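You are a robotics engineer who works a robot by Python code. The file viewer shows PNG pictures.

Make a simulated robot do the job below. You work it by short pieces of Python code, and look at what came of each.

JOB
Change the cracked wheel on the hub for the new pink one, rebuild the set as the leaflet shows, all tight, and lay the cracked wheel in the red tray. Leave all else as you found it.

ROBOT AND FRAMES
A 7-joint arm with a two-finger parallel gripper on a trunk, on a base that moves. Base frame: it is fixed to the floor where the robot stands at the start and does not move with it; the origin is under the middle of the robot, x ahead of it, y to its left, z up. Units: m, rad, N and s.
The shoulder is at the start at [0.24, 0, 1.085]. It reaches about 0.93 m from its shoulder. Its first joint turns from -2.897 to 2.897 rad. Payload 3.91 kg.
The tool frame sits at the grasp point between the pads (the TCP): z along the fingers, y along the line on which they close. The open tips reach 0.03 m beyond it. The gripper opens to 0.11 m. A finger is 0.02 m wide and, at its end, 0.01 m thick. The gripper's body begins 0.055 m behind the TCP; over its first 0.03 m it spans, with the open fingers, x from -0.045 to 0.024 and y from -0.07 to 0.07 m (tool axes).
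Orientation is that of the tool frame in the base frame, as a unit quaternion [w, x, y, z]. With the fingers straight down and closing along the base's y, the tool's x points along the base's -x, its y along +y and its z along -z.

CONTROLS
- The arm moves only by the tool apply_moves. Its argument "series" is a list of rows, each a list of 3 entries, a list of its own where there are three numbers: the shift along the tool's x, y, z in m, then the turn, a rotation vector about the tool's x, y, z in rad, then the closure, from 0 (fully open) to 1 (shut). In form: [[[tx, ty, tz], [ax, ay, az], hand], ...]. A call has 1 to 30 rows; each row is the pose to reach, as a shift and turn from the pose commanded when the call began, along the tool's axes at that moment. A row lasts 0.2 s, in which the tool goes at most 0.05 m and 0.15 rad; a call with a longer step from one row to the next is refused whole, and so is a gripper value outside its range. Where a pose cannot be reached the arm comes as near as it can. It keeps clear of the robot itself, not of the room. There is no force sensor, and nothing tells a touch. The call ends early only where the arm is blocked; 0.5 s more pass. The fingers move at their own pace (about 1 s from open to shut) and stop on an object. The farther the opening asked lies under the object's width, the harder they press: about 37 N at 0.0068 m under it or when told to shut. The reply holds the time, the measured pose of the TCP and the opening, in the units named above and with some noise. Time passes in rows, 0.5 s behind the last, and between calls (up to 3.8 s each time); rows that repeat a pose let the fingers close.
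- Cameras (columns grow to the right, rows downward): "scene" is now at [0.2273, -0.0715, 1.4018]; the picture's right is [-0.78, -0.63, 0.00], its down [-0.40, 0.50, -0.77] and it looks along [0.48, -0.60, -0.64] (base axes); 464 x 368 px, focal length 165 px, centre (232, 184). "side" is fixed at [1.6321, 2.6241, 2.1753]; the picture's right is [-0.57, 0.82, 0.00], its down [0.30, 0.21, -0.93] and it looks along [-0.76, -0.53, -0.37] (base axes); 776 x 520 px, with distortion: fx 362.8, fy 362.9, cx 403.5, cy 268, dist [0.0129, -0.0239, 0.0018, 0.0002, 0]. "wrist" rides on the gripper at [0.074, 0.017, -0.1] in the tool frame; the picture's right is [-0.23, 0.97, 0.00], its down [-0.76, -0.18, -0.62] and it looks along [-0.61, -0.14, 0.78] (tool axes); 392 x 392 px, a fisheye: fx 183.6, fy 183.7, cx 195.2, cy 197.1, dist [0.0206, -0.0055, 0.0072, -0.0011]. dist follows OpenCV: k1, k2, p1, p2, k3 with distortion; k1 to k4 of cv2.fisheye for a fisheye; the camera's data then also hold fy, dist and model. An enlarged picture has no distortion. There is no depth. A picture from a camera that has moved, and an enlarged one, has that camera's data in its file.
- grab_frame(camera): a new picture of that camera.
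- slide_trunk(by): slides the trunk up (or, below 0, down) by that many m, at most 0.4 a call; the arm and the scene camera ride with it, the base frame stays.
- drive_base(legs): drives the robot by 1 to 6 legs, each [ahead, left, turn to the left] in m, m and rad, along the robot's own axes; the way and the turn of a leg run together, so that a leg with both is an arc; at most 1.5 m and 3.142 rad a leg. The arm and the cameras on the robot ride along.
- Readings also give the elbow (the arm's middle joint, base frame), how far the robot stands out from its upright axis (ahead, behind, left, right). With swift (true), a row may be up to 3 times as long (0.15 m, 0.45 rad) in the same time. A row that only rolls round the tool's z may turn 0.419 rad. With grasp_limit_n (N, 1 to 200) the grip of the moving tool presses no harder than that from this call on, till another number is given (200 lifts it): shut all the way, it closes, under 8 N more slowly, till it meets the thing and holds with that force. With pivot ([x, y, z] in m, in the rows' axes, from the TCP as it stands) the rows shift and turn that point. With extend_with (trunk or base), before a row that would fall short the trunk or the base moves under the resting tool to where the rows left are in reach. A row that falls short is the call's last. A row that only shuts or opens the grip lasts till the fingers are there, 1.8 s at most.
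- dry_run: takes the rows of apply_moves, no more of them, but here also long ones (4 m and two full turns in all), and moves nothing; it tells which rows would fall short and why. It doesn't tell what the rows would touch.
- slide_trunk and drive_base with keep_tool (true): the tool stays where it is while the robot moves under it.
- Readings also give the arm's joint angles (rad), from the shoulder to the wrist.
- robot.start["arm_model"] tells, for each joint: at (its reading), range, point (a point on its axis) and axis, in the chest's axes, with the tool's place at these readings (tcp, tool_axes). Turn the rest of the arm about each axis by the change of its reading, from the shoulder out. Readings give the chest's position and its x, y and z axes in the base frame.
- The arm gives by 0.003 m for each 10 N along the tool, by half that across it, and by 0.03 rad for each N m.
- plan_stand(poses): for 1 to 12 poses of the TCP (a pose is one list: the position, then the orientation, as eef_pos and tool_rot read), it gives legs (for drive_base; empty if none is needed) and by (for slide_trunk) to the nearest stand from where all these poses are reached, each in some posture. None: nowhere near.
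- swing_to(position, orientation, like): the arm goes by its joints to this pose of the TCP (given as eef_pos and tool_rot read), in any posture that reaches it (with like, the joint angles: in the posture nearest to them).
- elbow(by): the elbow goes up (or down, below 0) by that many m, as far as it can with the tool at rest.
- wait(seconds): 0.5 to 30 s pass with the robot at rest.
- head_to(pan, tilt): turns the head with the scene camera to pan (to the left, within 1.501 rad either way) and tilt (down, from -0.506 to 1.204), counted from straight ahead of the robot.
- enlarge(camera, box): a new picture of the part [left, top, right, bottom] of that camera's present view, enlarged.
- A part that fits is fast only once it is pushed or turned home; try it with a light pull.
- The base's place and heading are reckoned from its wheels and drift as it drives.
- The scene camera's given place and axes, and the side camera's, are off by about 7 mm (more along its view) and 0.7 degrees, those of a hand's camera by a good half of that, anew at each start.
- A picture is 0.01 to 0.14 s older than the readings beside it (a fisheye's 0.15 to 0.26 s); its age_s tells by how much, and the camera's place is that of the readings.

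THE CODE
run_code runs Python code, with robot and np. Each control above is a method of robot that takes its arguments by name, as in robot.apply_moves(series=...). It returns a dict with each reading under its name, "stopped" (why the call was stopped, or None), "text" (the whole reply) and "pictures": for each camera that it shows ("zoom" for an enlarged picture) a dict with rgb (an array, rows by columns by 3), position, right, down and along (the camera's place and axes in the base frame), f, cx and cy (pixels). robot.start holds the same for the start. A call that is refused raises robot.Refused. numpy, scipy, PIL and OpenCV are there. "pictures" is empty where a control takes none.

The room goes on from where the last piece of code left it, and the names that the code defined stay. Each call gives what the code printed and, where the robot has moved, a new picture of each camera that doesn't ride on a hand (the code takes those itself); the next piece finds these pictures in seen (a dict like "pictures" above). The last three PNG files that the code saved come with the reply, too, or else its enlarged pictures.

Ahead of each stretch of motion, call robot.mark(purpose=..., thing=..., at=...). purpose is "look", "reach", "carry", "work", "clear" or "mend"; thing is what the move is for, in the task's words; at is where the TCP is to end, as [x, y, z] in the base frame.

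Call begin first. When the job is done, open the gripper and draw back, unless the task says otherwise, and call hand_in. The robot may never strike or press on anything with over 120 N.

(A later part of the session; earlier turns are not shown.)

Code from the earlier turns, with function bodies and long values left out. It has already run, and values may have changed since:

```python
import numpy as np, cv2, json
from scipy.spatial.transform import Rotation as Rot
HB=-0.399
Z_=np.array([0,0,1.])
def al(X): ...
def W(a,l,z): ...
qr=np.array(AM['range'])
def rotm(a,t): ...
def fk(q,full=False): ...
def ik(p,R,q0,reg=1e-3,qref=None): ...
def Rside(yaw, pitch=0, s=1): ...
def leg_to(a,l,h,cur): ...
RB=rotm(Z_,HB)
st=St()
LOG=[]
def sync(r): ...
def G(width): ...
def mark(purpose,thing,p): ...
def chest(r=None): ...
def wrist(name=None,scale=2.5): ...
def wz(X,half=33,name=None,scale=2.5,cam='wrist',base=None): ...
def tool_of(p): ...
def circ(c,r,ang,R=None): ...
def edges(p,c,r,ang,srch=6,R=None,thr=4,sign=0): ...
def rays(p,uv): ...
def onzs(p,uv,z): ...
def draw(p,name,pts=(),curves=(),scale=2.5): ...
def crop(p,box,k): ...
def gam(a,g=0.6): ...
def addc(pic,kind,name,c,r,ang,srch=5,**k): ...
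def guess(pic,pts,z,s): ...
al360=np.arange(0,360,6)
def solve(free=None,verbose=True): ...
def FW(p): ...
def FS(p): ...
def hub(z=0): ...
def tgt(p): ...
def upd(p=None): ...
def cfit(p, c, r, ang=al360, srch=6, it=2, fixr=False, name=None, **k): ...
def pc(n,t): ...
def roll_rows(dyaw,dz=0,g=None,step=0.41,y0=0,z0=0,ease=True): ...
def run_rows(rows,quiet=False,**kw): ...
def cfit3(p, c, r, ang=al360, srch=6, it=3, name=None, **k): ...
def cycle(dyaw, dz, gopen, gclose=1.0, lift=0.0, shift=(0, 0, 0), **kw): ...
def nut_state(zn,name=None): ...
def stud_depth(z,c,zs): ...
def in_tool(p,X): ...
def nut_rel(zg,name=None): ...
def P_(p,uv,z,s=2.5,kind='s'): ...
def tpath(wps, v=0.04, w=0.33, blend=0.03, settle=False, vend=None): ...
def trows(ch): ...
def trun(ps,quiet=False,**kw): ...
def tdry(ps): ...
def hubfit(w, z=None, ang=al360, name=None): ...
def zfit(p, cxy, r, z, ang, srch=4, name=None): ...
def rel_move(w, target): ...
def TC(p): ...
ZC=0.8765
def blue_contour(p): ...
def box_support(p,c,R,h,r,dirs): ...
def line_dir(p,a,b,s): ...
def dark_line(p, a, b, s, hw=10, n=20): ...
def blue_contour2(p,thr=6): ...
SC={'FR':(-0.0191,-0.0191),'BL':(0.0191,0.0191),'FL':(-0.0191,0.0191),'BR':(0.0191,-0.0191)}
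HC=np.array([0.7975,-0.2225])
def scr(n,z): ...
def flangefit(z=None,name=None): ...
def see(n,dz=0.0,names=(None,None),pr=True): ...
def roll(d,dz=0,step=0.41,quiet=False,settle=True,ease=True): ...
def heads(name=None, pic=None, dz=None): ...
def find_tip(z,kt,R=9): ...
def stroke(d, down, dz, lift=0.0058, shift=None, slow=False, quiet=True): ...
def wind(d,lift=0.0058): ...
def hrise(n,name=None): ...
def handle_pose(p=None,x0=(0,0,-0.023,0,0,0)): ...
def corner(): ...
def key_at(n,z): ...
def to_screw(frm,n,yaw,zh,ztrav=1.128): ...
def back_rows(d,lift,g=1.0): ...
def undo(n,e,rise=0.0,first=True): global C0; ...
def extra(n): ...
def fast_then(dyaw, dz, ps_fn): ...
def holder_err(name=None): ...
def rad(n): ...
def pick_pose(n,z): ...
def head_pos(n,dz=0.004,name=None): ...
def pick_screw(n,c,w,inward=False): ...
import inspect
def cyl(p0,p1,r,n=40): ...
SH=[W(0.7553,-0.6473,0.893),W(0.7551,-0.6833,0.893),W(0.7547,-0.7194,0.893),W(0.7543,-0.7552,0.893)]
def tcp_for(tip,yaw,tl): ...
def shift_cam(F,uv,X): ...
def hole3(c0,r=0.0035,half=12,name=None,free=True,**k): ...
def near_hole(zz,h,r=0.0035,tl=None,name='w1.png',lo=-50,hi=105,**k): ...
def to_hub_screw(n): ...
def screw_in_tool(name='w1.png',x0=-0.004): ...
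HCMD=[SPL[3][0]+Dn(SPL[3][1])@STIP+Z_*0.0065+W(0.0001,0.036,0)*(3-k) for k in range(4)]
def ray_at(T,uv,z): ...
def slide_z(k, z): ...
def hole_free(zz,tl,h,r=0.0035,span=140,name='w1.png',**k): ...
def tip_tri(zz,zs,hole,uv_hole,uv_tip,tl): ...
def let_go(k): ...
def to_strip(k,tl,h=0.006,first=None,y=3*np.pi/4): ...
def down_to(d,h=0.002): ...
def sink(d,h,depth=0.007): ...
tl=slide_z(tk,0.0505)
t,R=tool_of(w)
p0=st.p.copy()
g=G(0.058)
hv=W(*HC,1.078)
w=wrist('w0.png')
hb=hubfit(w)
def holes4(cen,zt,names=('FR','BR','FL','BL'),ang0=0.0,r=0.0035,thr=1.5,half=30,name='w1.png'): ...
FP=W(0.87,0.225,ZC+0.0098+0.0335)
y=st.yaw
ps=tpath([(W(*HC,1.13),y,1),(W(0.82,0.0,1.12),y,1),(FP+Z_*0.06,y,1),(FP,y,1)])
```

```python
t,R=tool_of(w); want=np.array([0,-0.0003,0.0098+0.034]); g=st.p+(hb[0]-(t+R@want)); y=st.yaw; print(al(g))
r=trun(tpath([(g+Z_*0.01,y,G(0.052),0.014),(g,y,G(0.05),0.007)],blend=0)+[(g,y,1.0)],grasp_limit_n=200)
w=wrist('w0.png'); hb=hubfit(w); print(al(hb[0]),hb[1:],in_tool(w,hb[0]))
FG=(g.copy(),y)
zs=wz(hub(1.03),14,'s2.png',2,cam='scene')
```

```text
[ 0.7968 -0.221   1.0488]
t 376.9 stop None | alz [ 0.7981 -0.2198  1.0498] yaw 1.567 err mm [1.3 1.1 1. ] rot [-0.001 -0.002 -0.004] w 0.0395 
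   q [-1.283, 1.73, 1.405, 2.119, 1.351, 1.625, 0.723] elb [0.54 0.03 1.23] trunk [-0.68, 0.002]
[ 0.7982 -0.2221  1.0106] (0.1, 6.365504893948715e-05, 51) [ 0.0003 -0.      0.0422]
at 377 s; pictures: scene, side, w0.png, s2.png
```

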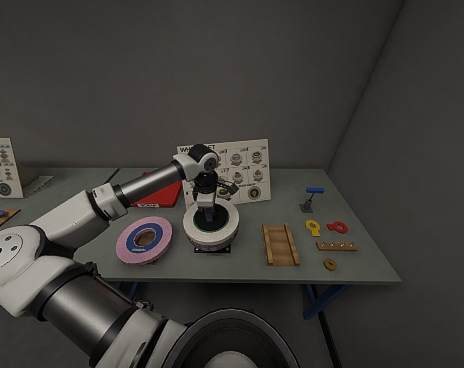

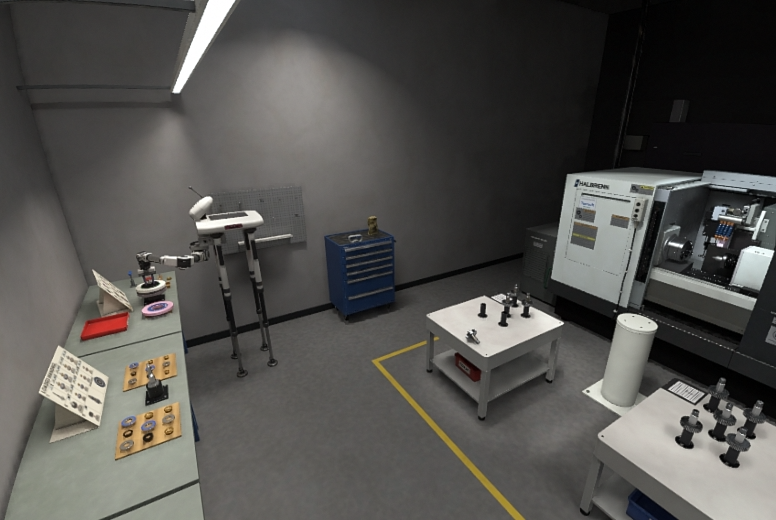

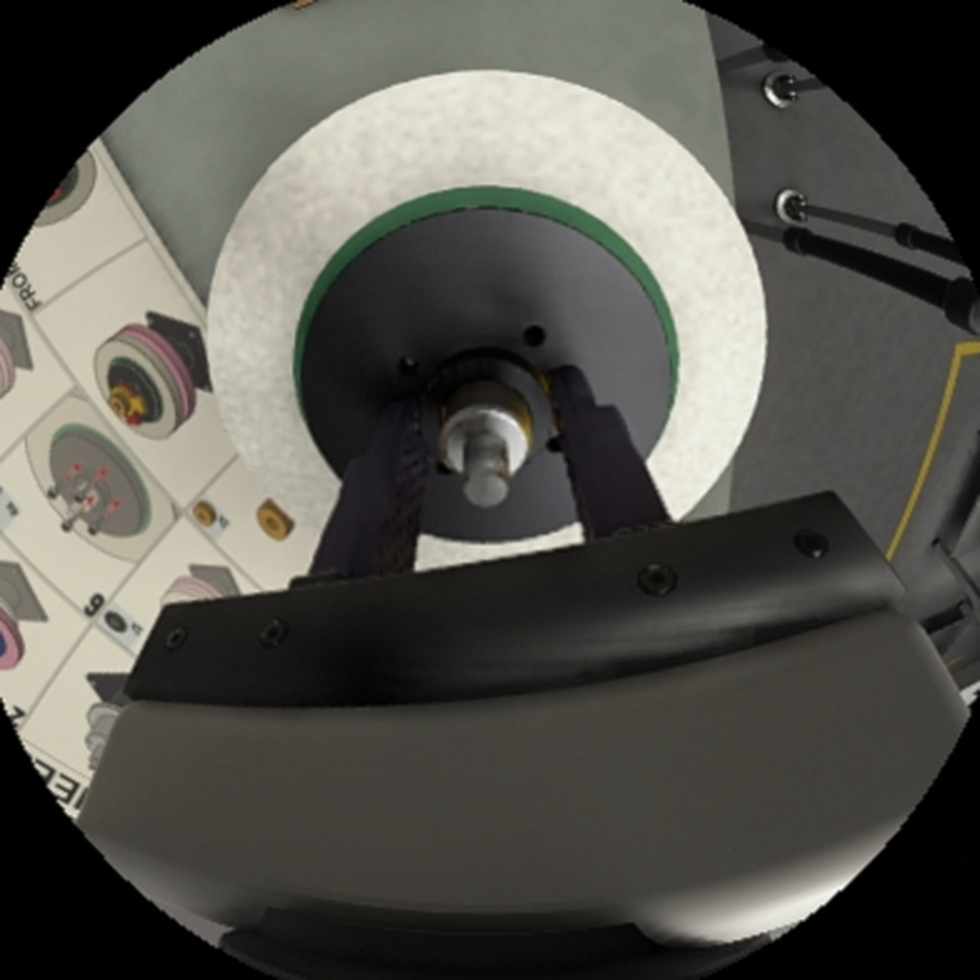

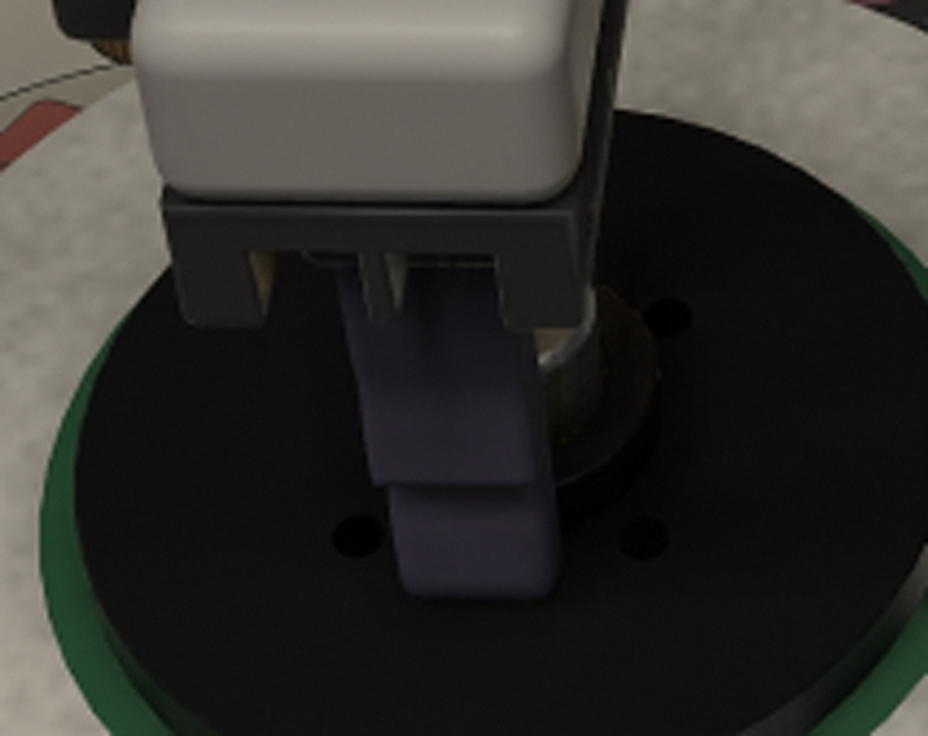

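```python
g,y=FG
FP=W(0.87,0.225,g[2]-1.0085+ZC)
mark('carry','black flange',FP)
r=trun(tpath([(g+Z_*0.036,y,1.0,0.008),(g+Z_*0.07,y,1.0,0.014)],blend=0,settle=True))
w=wrist('w0.png')
zs=wz(hub(1.04),26,'s2.png',2,cam='scene')
```

```text
t 379.1 stop None | alz [ 0.7977 -0.2209  1.1204] yaw 1.568 err mm [0.8 0.1 1.6] rot [-0.003 -0.001 -0.002] w 0.0395 
   q [-1.278, 1.812, 1.272, 2.051, 1.218, 1.712, 0.744] elb [0.53 0.02 1.26] trunk [-0.68, 0.002]
at 379 s; pictures: scene, side, w0.png, s2.png
```

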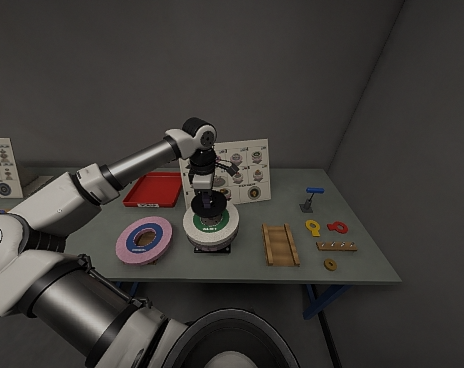

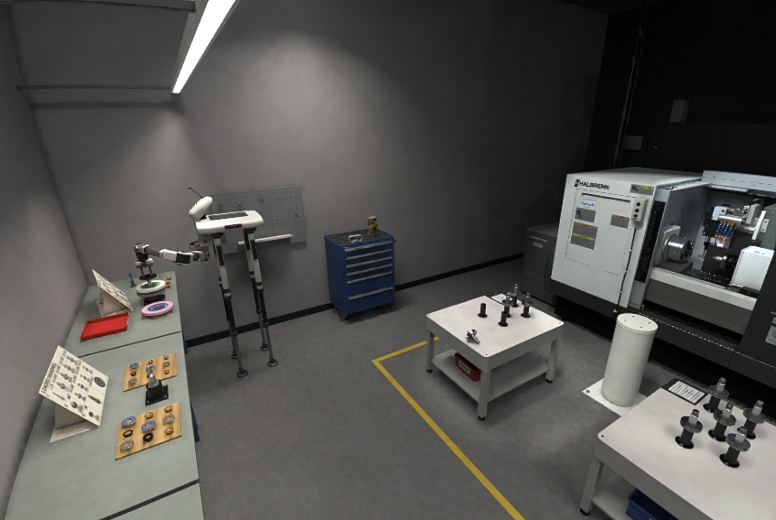

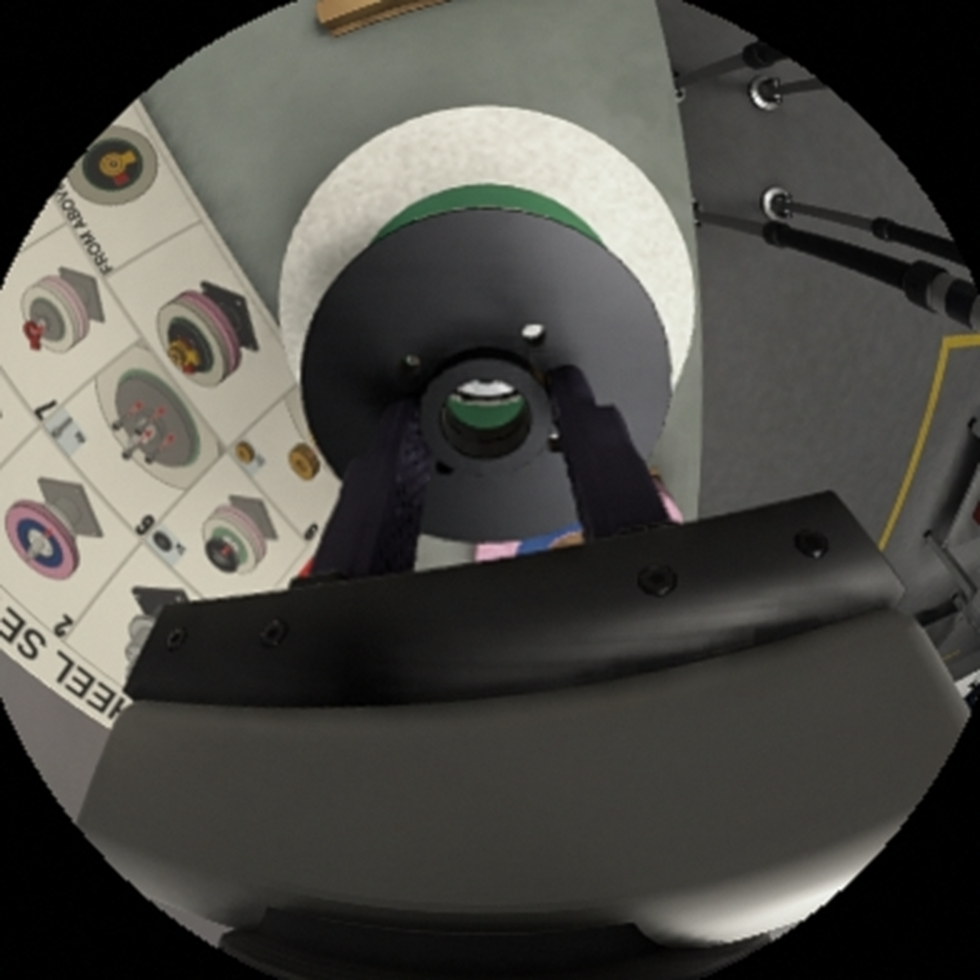

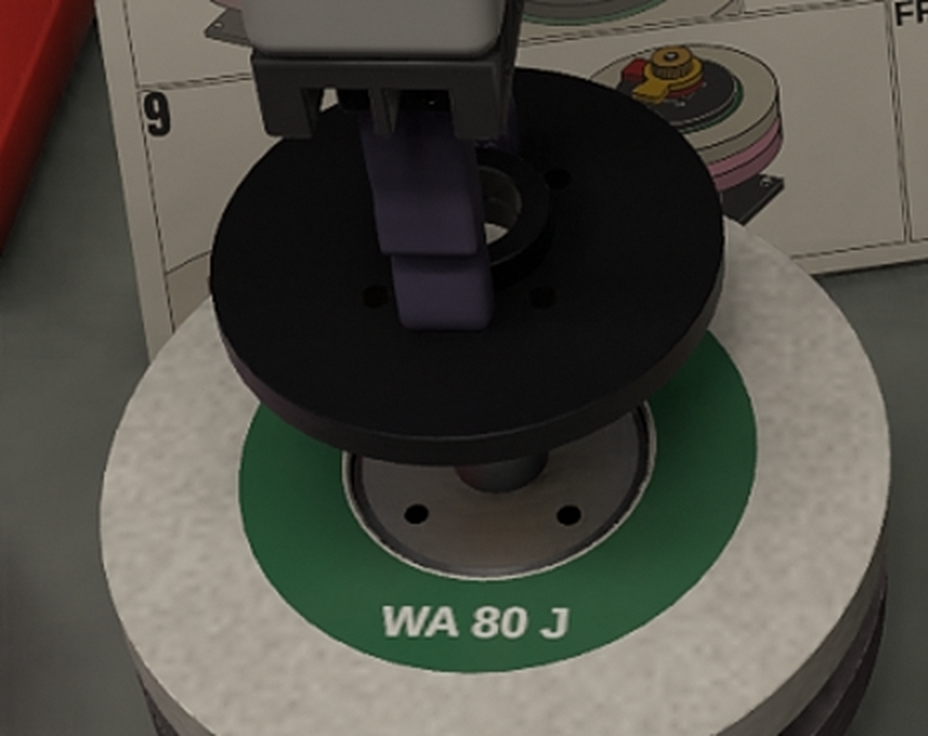

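```python
y=st.yaw; FP=W(0.87,0.225,FG[0][2]-1.0085+ZC-0.0005)
ps=tpath([(W(0.80,-0.08,1.122),y,1.0),(W(0.855,0.19,1.02),y,1.0),(FP+Z_*0.04,y,1.0,0.025),(FP+Z_*0.012,y,1.0,0.012),(FP,y,1.0,0.005)],blend=0.02)
r=trun(ps)
w=wrist('w0.png')
```

```text
t 383.4 stop None | alz [0.8711 0.2246 0.9191] yaw 1.567 err mm [ 1.1 -0.4  2.8] rot [ 0.     0.    -0.004] w 0.0395 
   q [-1.15, 1.52, 1.595, 0.618, 1.58, 1.513, 2.11] elb [0.58 0.01 1.15] trunk [-0.68, 0.002]
at 383 s; pictures: scene, side, w0.png
```

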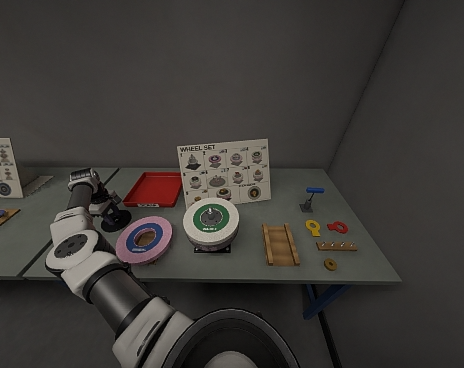

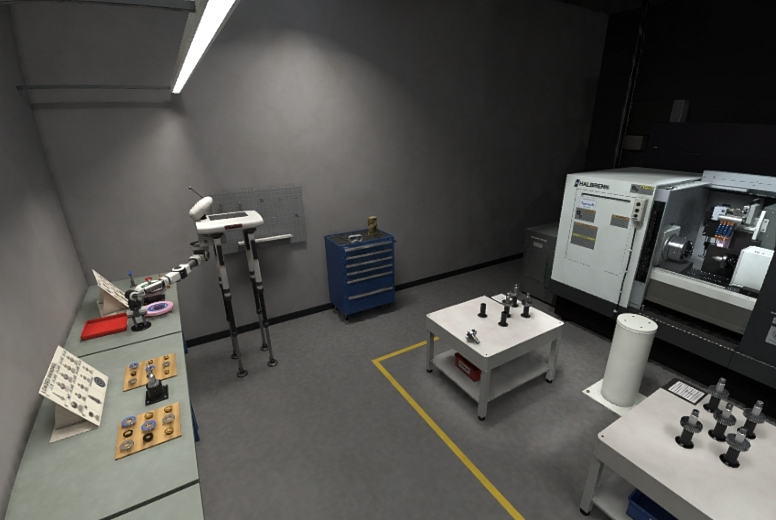

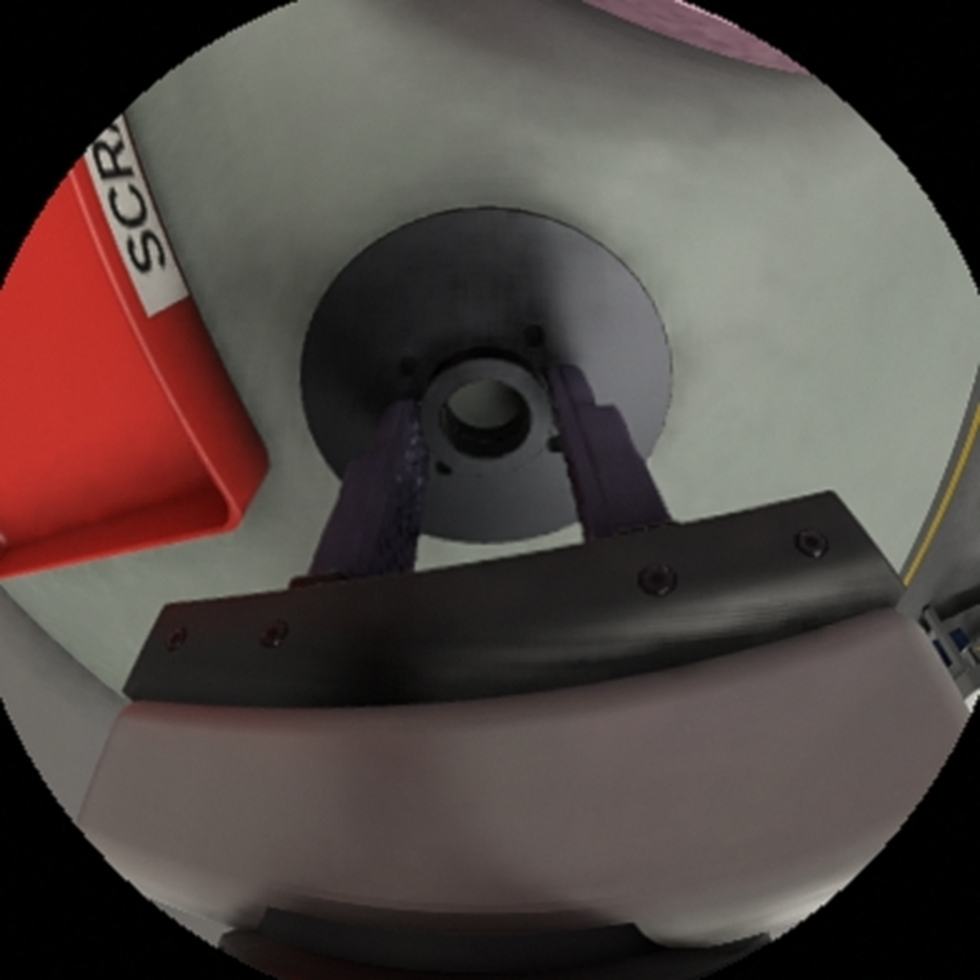

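```python
zf=wz(W(0.87,0.225,0.885),20,'s1.png',2,cam='scene')
zh=wz(hub(1.0),40,'s2.png',2,cam='scene')
zh2=wz(hub(1.02),14,'s3.png',2,cam='scene')
```

```text
at 383 s; pictures: s1.png, s2.png, s3.png
```

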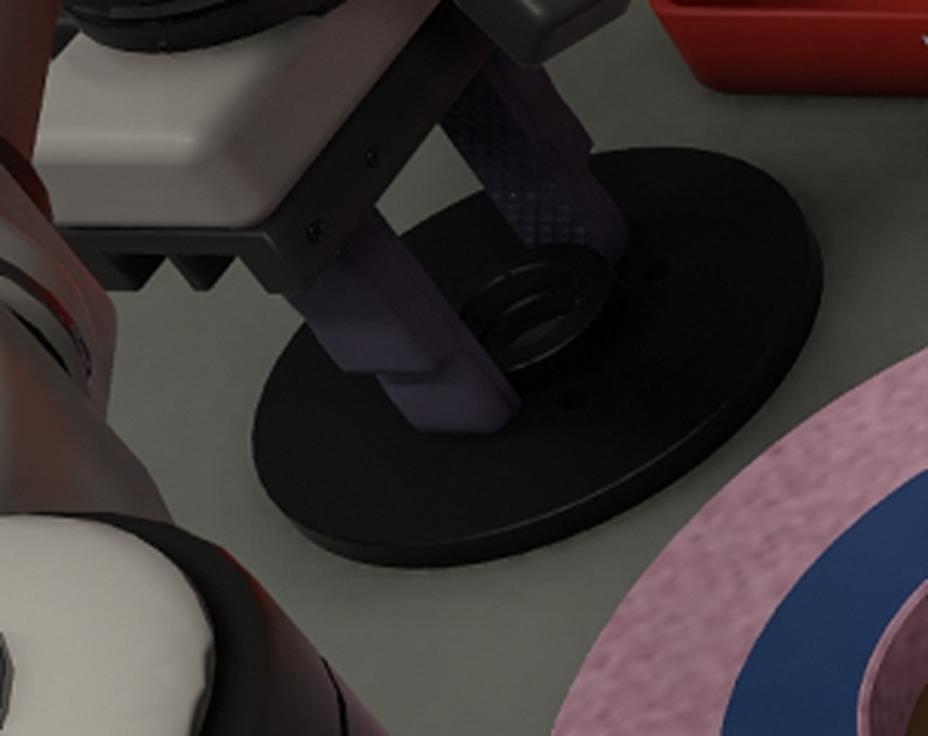

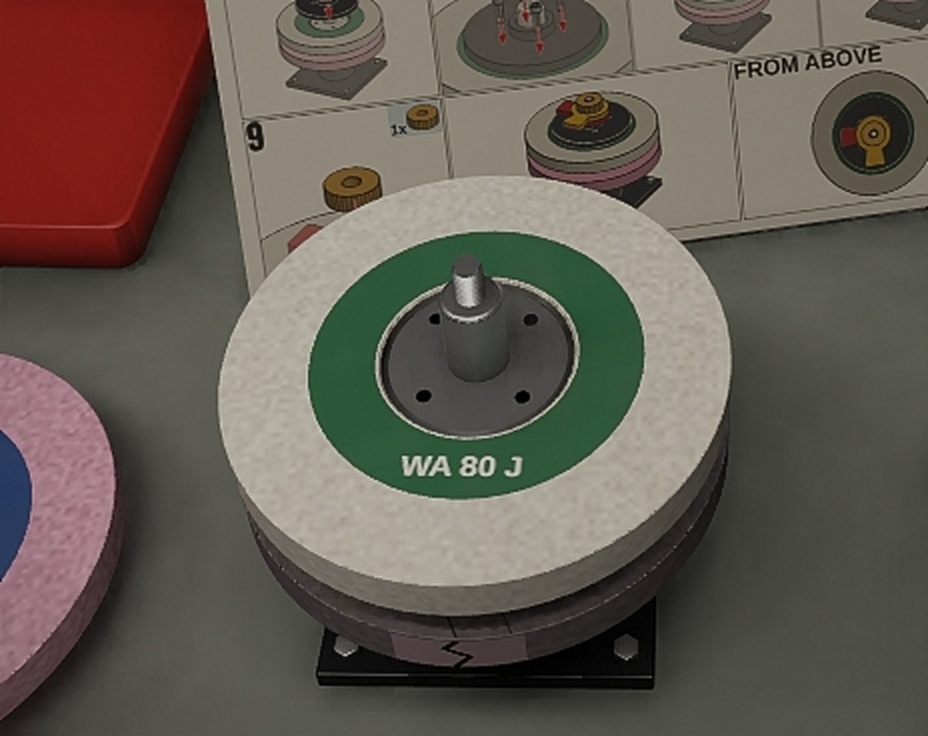

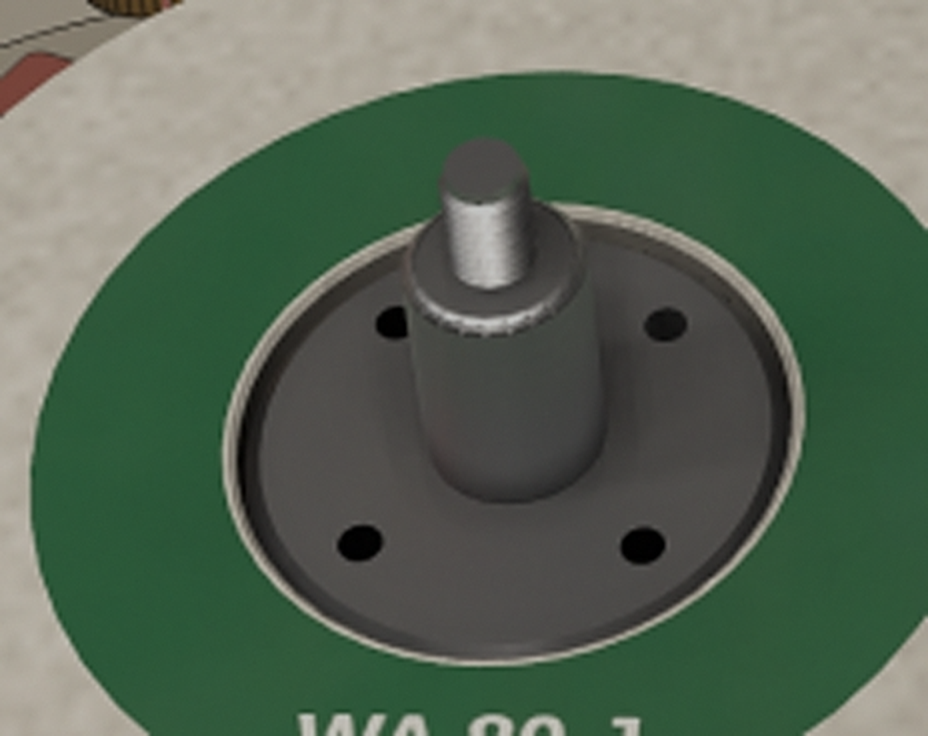

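```python
print(qr); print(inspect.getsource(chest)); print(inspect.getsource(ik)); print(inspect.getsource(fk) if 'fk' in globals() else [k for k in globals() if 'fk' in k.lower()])
print(st.last['robot x, y, heading'],st.last['chest position'],st.last['chest axes'],st.last['stands out'],st.last['elbow'])
print(robot.start['arm_model'])
def RS(yaw=0,pitch=0,s=1): return RB@Rside(yaw,pitch,s)
def quat(R): q=Rot.from_matrix(R).as_quat(); return [float(q[3]),float(q[0]),float(q[1]),float(q[2])]
SP={'white':W(0.7035,-0.2225,0.9985),'pre':W(0.64,-0.2225,0.9985),'up':W(0.7035,-0.2225,1.09),'rest':W(0.665,-0.482,0.91),'restpre':W(0.61,-0.482,0.91),'crack':W(0.7035,-0.2225,0.9585),'park':W(0.60,0.27,0.887),'parkpre':W(0.55,0.27,0.887),'pink':W(0.68,0.037,0.91),'pinkpre':W(0.62,0.037,0.91)}
for s_ in (1,-1):
    o=robot.plan_stand(poses=[[float(v) for v in p]+quat(RS(0,0,s_)) for p in SP.values()]); print(s_,o['text'] if isinstance(o,dict) else o)
```

```text
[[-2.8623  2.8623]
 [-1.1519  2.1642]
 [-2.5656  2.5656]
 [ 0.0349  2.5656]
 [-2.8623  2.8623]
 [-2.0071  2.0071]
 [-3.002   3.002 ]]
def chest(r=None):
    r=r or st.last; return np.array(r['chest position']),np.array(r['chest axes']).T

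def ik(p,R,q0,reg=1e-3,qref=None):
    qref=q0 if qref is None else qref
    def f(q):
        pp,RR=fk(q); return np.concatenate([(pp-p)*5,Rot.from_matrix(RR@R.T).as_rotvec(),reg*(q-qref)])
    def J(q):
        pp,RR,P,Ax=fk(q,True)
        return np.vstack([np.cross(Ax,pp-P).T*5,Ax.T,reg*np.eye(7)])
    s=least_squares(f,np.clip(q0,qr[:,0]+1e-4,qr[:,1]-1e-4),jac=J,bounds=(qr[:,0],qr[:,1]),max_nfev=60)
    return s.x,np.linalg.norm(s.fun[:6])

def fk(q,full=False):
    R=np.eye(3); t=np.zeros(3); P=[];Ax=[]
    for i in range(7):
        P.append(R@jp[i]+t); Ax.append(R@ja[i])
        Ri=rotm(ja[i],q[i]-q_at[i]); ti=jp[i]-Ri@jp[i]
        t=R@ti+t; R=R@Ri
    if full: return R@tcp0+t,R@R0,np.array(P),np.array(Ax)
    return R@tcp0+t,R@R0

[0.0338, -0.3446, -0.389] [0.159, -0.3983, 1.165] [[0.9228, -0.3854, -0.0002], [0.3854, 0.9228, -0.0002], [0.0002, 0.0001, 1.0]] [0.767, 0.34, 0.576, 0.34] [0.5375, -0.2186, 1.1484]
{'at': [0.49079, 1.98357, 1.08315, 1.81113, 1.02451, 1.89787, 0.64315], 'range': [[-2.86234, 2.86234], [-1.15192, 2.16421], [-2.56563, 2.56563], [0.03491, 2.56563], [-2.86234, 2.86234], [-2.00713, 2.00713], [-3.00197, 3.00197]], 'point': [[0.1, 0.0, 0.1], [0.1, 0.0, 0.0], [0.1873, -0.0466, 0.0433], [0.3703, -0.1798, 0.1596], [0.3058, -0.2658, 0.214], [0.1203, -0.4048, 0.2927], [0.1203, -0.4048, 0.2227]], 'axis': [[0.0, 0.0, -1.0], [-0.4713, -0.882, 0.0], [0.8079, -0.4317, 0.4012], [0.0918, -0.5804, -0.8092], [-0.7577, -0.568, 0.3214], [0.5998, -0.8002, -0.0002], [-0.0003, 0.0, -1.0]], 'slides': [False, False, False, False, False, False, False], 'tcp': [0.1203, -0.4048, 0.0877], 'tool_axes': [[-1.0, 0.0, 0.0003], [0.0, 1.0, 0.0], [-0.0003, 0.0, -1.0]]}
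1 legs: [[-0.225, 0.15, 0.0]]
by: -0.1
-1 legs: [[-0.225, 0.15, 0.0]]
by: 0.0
at 383 s; pictures: scene, side
```

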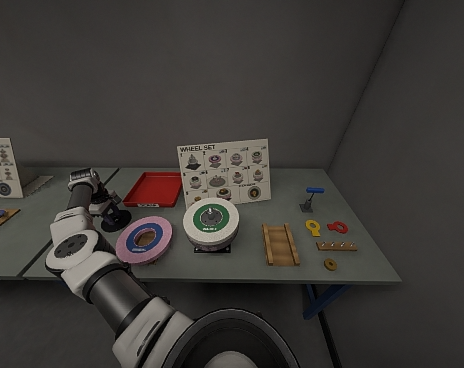

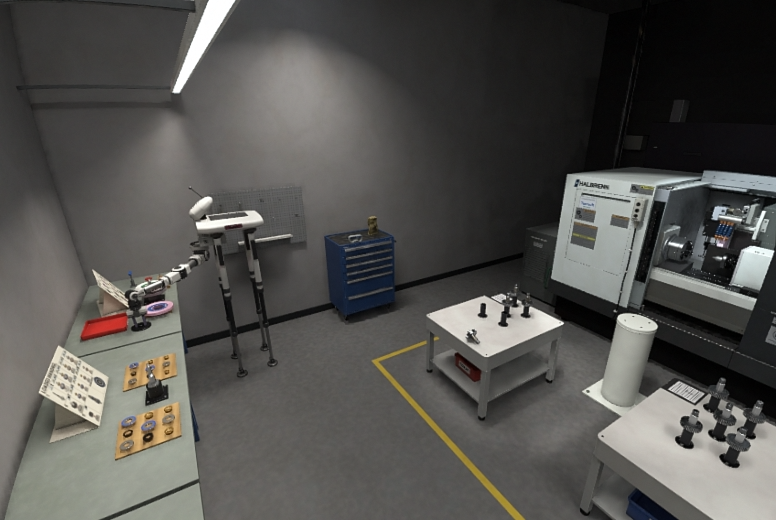

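```python
def scirc(c,r,half,name=None,ang=al360,free=False,srch=8,**k):
    z=wz(c,half,cam='scene'); F=FS(z)
    a=cfit(F,c,r,ang=ang,srch=srch,it=3,name=None if free else name,**k)
    if free: a=cfit3(F,a[0],r,ang=ang,srch=4,name=name,**k)
    return a
a=scirc(hub(1.0085),0.065,30,'s1.png'); print('green',al(a[0]),a[1:]); LM={'hub':a[0].copy()}
a=scirc(hub(1.0085),0.1,40,None,ang=np.arange(-80,81,4)); print('white rim',al(a[0]),a[1:])
a=scirc(hub(1.0085),0.0395,16,None,ang=np.arange(60,300,4),srch=4); print('label inner',al(a[0]),a[1:])
a=scirc(W(0.772,0.037,0.92),0.065,30,'s2.png'); print('blue',al(a[0]),a[1:]); LM['pink']=a[0].copy()
a=scirc(W(0.772,0.037,0.92),0.1,36,None,ang=np.arange(-20,120,4)); print('pink rim',al(a[0]),a[1:])
zr=wz(W(0.77,-0.482,0.89),28,'s3.png',2,cam='scene')
```

```text
green [ 0.8001 -0.2219  1.0085] (np.float64(0.06597645788564149), 4.685173883561822e-05, 60)
white rim [ 0.8    -0.222   1.0085] (np.float64(0.09985563651488175), 7.774810106600527e-05, 41)
label inner [ 0.8    -0.2221  1.0085] (np.float64(0.040154075084518515), 2.261435260326322e-05, 54)
blue [0.7734 0.0395 0.92  ] (np.float64(0.0661031240413275), 3.1842056216847825e-05, 60)
pink rim [0.7733 0.0394 0.92  ] (np.float64(0.10006202835896973), 7.398617815931874e-05, 35)
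at 383 s; pictures: s1.png, s2.png, s3.png
```

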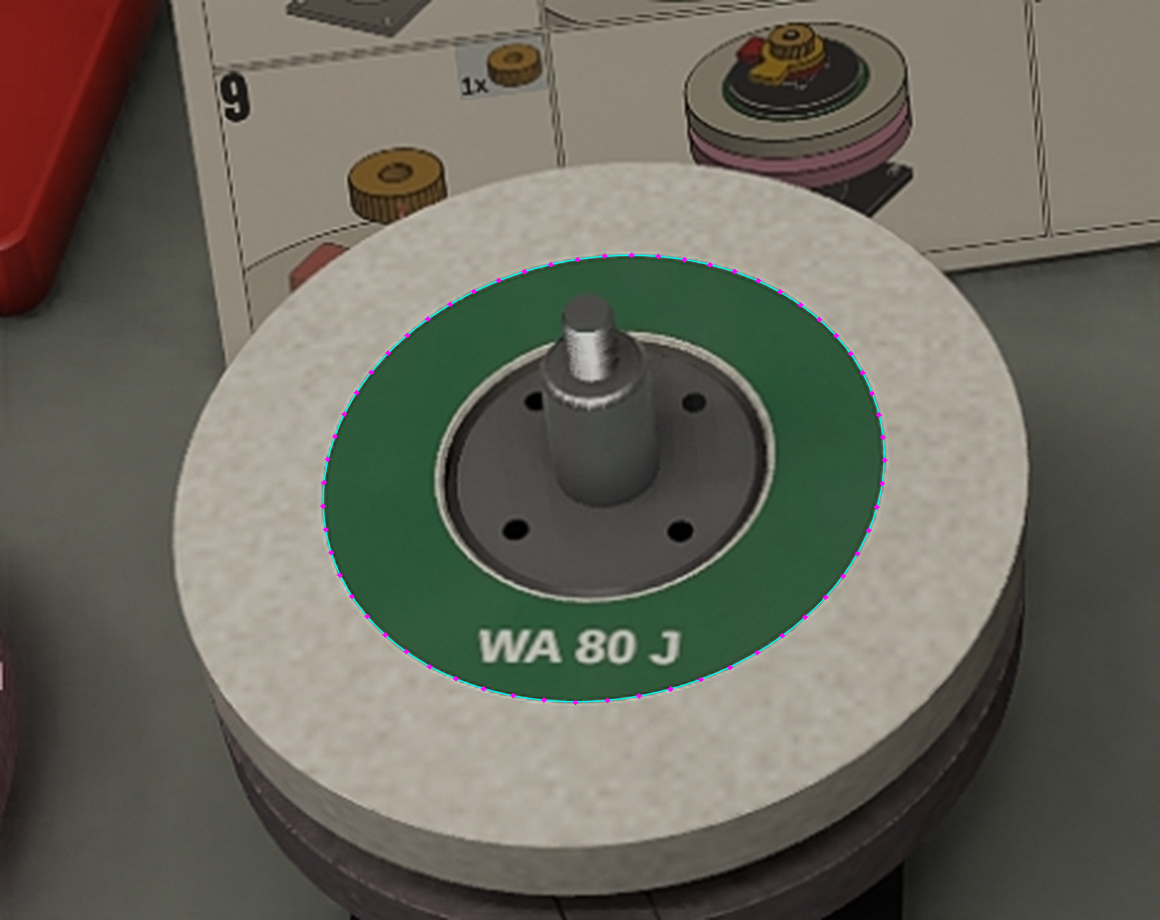

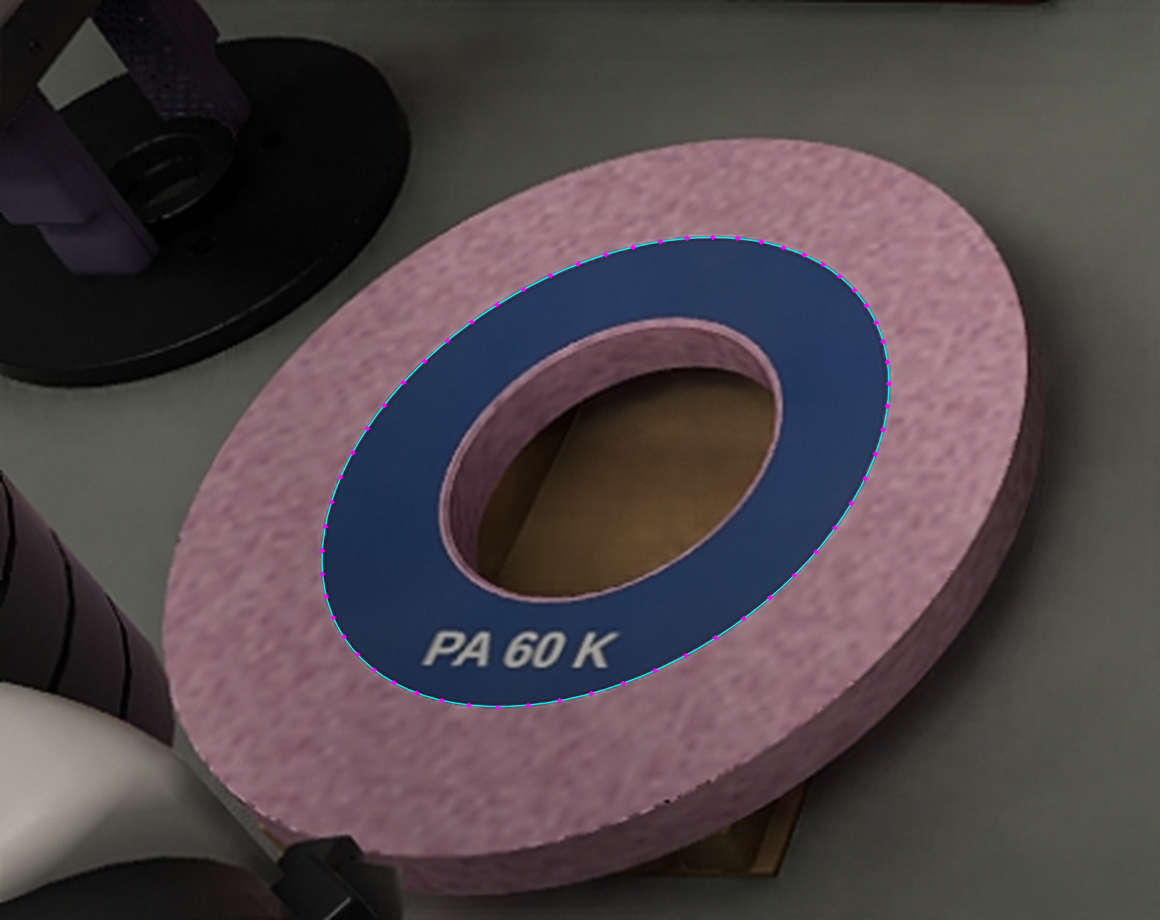

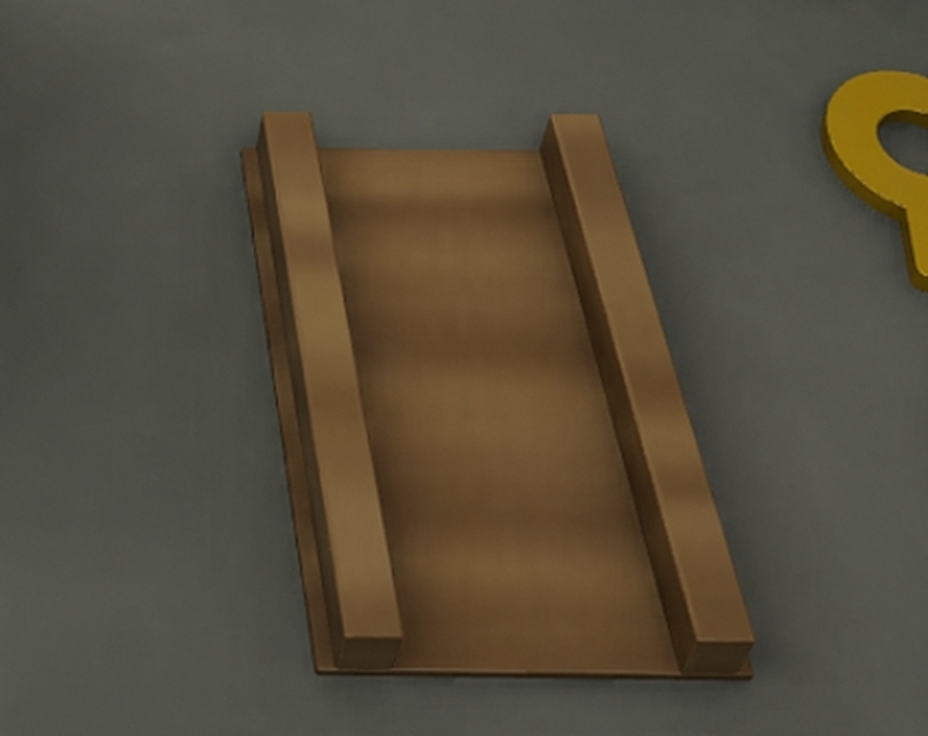

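```python
for uv in [(263,112),(311,113),(402,637),(344,636),(551,114),(597,115),(753,642),(696,641)]: print(P_(zr,uv,0.900,s=2))
for uv in [(316,670),(752,674),(241,150),(338,667),(396,668),(684,671)]: print('plate',P_(zr,uv,0.880,s=2))
for uv in [(318,675),(751,680)]: print('bench',P_(zr,uv,0.877,s=2))
w=wrist(); t,R=tool_of(w)
zf=wz(t+R@np.array([0.01,0.03,-0.005]),48,None)
T=TC(zf); T2=dict(T); T2['rgb']=(255*(T['rgb']/255.)**0.6).astype(np.uint8)
w2=st.last['gripper_width']/2
cur=[np.array([[0.01,w2+dy,z] for z in np.linspace(-0.055,0.032,20)]) for dy in (0,0.005,0.01,0.015,0.02)]+[np.array([[0.01,w2+dy,z] for dy in (0,0.02)]) for z in np.arange(-0.05,0.031,0.01)]
draw(T2,'w1.png',curves=cur)
```

```text
[ 0.8537 -0.4286  0.9   ]
[ 0.8533 -0.4442  0.9   ]
[ 0.6837 -0.4423  0.9   ]
[ 0.684  -0.4268  0.9   ]
[ 0.8531 -0.5224  0.9   ]
[ 0.8527 -0.5373  0.9   ]
[ 0.6827 -0.5355  0.9   ]
[ 0.6829 -0.5204  0.9   ]
plate [ 0.6838 -0.422   0.88  ]
plate [ 0.6831 -0.5405  0.88  ]
plate [ 0.8532 -0.4235  0.88  ]
plate [ 0.6846 -0.4281  0.88  ]
plate [ 0.6844 -0.4439  0.88  ]
plate [ 0.6839 -0.5223  0.88  ]
bench [ 0.6838 -0.4229  0.877 ]
bench [ 0.6828 -0.541   0.877 ]
at 383 s; pictures: w1.png
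```

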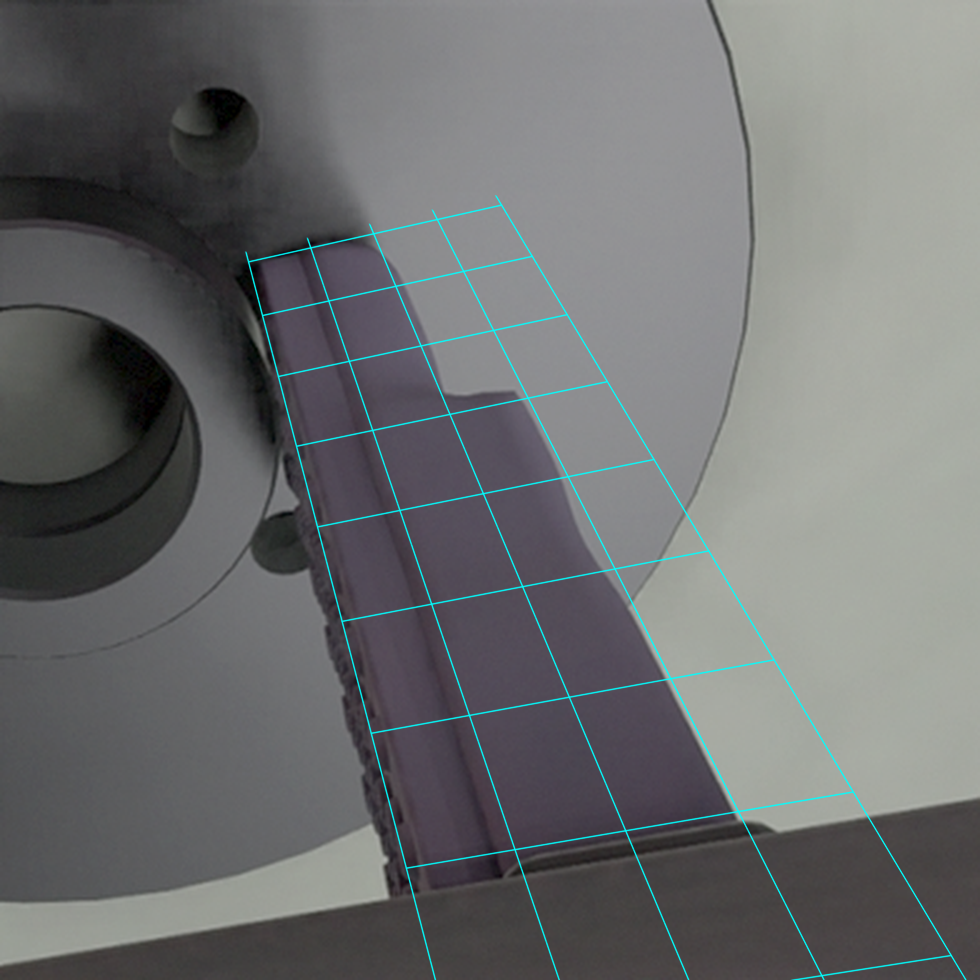

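```python
FPL=(st.p.copy(),st.yaw); y=st.yaw; p0=st.p.copy()
mark('clear','black flange',p0+Z_*0.09)
r=trun([(p0,y,G(0.054))]+tpath([(p0+Z_*0.03,y,G(0.054),0.02),(p0+W(-0.02,-0.03,0.10),y,G(0.054))])[0:],quiet=True) if False else None
r=trun([(p0,y,G(0.054))],quiet=True)
r=trun(tpath([(p0+Z_*0.03,y,G(0.054),0.025),(p0+W(-0.02,-0.03,0.10),y,G(0.05))]))
a=scirc(W(0.87,0.225,0.887),0.06,20,'s1.png',ang=np.arange(-60,100,4),thr=2); print('flange',al(a[0]),a[1:]); LM['flange']=a[0].copy()
STAND0=st.last['robot x, y, heading']
leg=leg_to(-0.05,-0.155,HB,st.last); print(leg)
mark('reach','white wheel',W(0.7035,-0.2225,0.9985))
r=robot.drive_base(legs=[leg]); print(r['text']); sync(r)
```

```text
t 385.8 stop None | alz [0.8515 0.1941 1.0172] yaw 1.568 err mm [ 1.5 -0.9  0.9] rot [-0.003 -0.001 -0.002] w 0.0507 
   q [-1.306, 1.651, 1.543, 0.941, 1.518, 1.641, 1.939] elb [0.53 0.03 1.2 ] trunk [-0.68, 0.002]
flange [0.8739 0.2232 0.887 ] (np.float64(0.059831843656893466), 4.4556902684879385e-05, 39)
[-0.21427231036157063, 0.15047431235702868, -0.010000000000000009]
time: 388.0
eef_pos: [0.7256, 0.0612, 1.0161]
tool_rot: [-0.002, -0.548, 0.837, -0.002]
gripper_width: 0.0507
joint angles: [-1.306, 1.651, 1.543, 0.937, 1.518, 1.641, 1.941]
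elbow: [0.3672, 0.0435, 1.1967]
trunk travel left (down, up): [-0.679, 0.003]
robot x, y, heading: [-0.1053, -0.1194, -0.406]
stands out: [0.748, 0.34, 0.545, 0.34]
chest position: [0.024, -0.1771, 1.1641]
chest axes: [[0.9186, -0.3951, 0.0002], [0.3951, 0.9186, 0.0], [-0.0002, 0.0001, 1.0]]
head pan, tilt: [0.002, 0.7]
at 388 s; pictures: scene, side, s1.png
```

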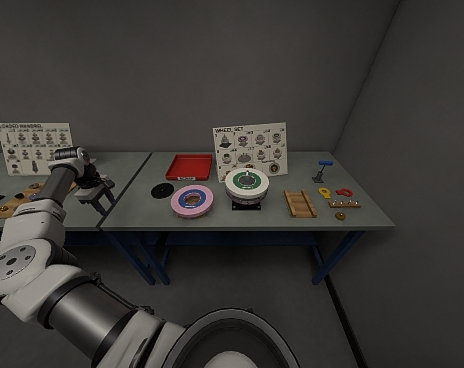

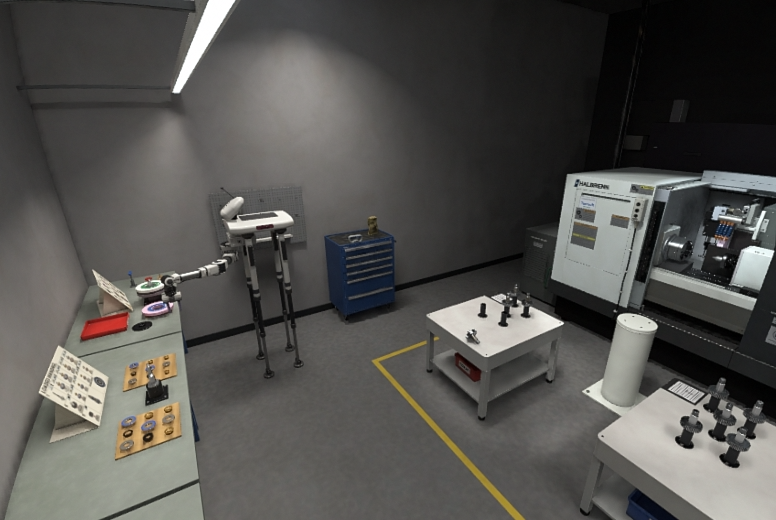

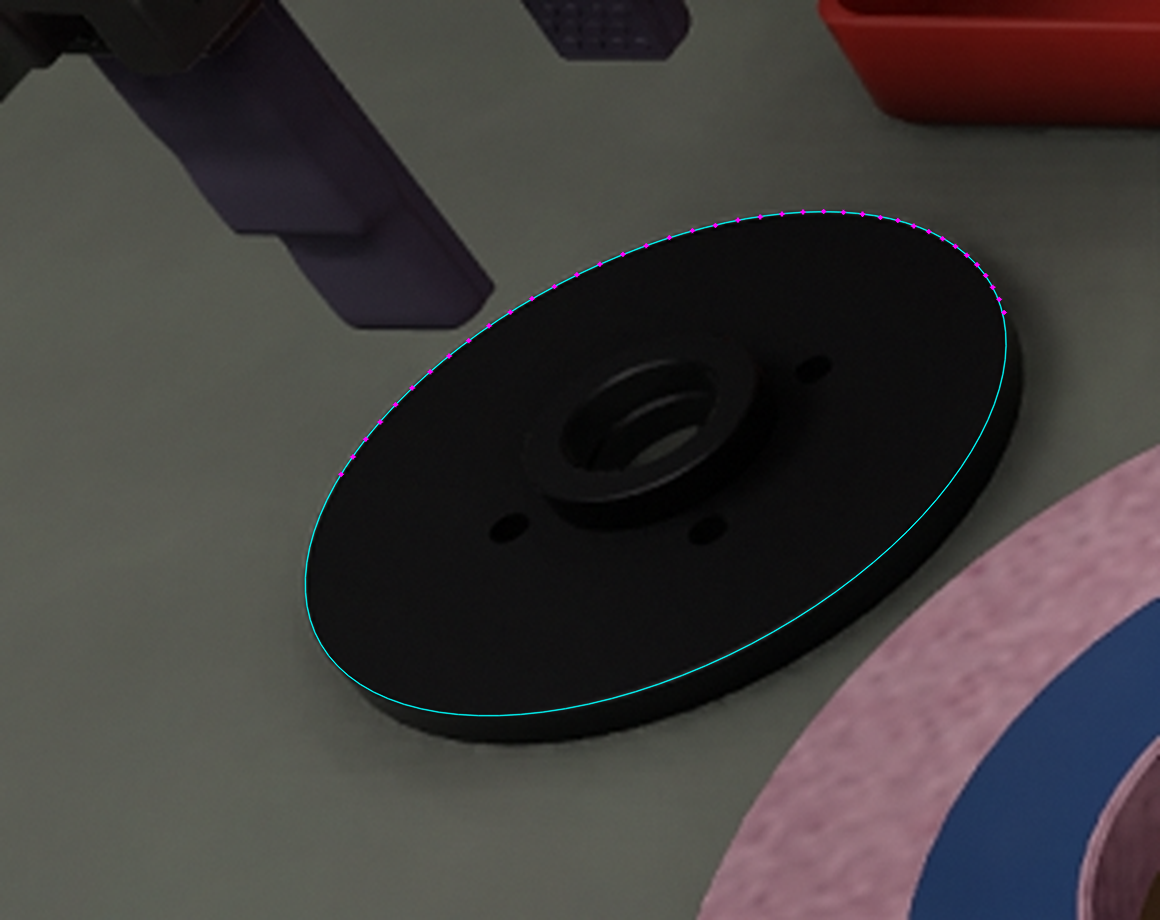

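```python
def carry_cmd(pc,Rc,r0,r1):
    c0,C0=chest(r0); c1,C1=chest(r1); h0=np.arctan2(C0[1,0],C0[0,0]); h1=np.arctan2(C1[1,0],C1[0,0]); D=rotm(Z_,h1-h0)
    p=c1+D@(pc-c0); p[2]=pc[2]; return p,D@Rc
pc,Rc,r0=LOG[-1]
pn,Rn=carry_cmd(pc,Rc,r0,st.last); print(al(pn),al(st.p),Rot.from_matrix(st.R@Rn.T).as_rotvec())
st.p,st.R=pn,Rn
a=scirc(hub(1.0085),0.066,18,None,srch=14); print('green',al(a[0]),a[1:],al(a[0]-LM['hub'])); h2=a[0]
a=scirc(h2,0.066,18,None,free=True); print('green free',al(a[0]),a[1:])
a=scirc(LM['pink'],0.066,18,None,srch=14); print('blue',al(a[0]),a[1:],al(a[0]-LM['pink'])); p2=a[0]
a=scirc(p2,0.066,18,None,free=True); print('blue free',al(a[0]),a[1:])
a=scirc(LM['flange'],0.06,16,None,ang=np.arange(-60,100,4),thr=2,srch=14); print('flange',al(a[0]),a[1:],al(a[0]-LM['flange']))
zh=wz(hub(0.97),26,'s2.png',2,cam='scene')
zr=wz(W(0.77,-0.482,0.89),20,'s3.png',2,cam='scene')
zl=wz(W(0.99,-0.2,1.0),14,'s1.png',2,cam='scene')
```

```text
[0.6453 0.3406 1.0163] [0.6448 0.3383 1.0161] [-0.0055  0.0011 -0.0019]
green [ 0.8012 -0.2222  1.0085] (np.float64(0.06606757935397513), 3.9434083442368983e-05, 60) [ 0.001  -0.0002  0.    ]
green free [ 0.8005 -0.2221  1.0091] (0.066, 4.782835635030319e-05, 60)
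blue [0.7741 0.0388 0.92  ] (np.float64(0.06620419939500538), 4.703919504786547e-05, 60) [ 0.0007 -0.0006  0.    ]
blue free [0.7723 0.0382 0.9218] (0.066, 4.976322124596033e-05, 60)
flange [0.8737 0.2236 0.887 ] (np.float64(0.05979764945744627), 4.8466344472253287e-05, 40) [-0.0003  0.0003  0.    ]
at 388 s; pictures: s2.png, s3.png, s1.png
```

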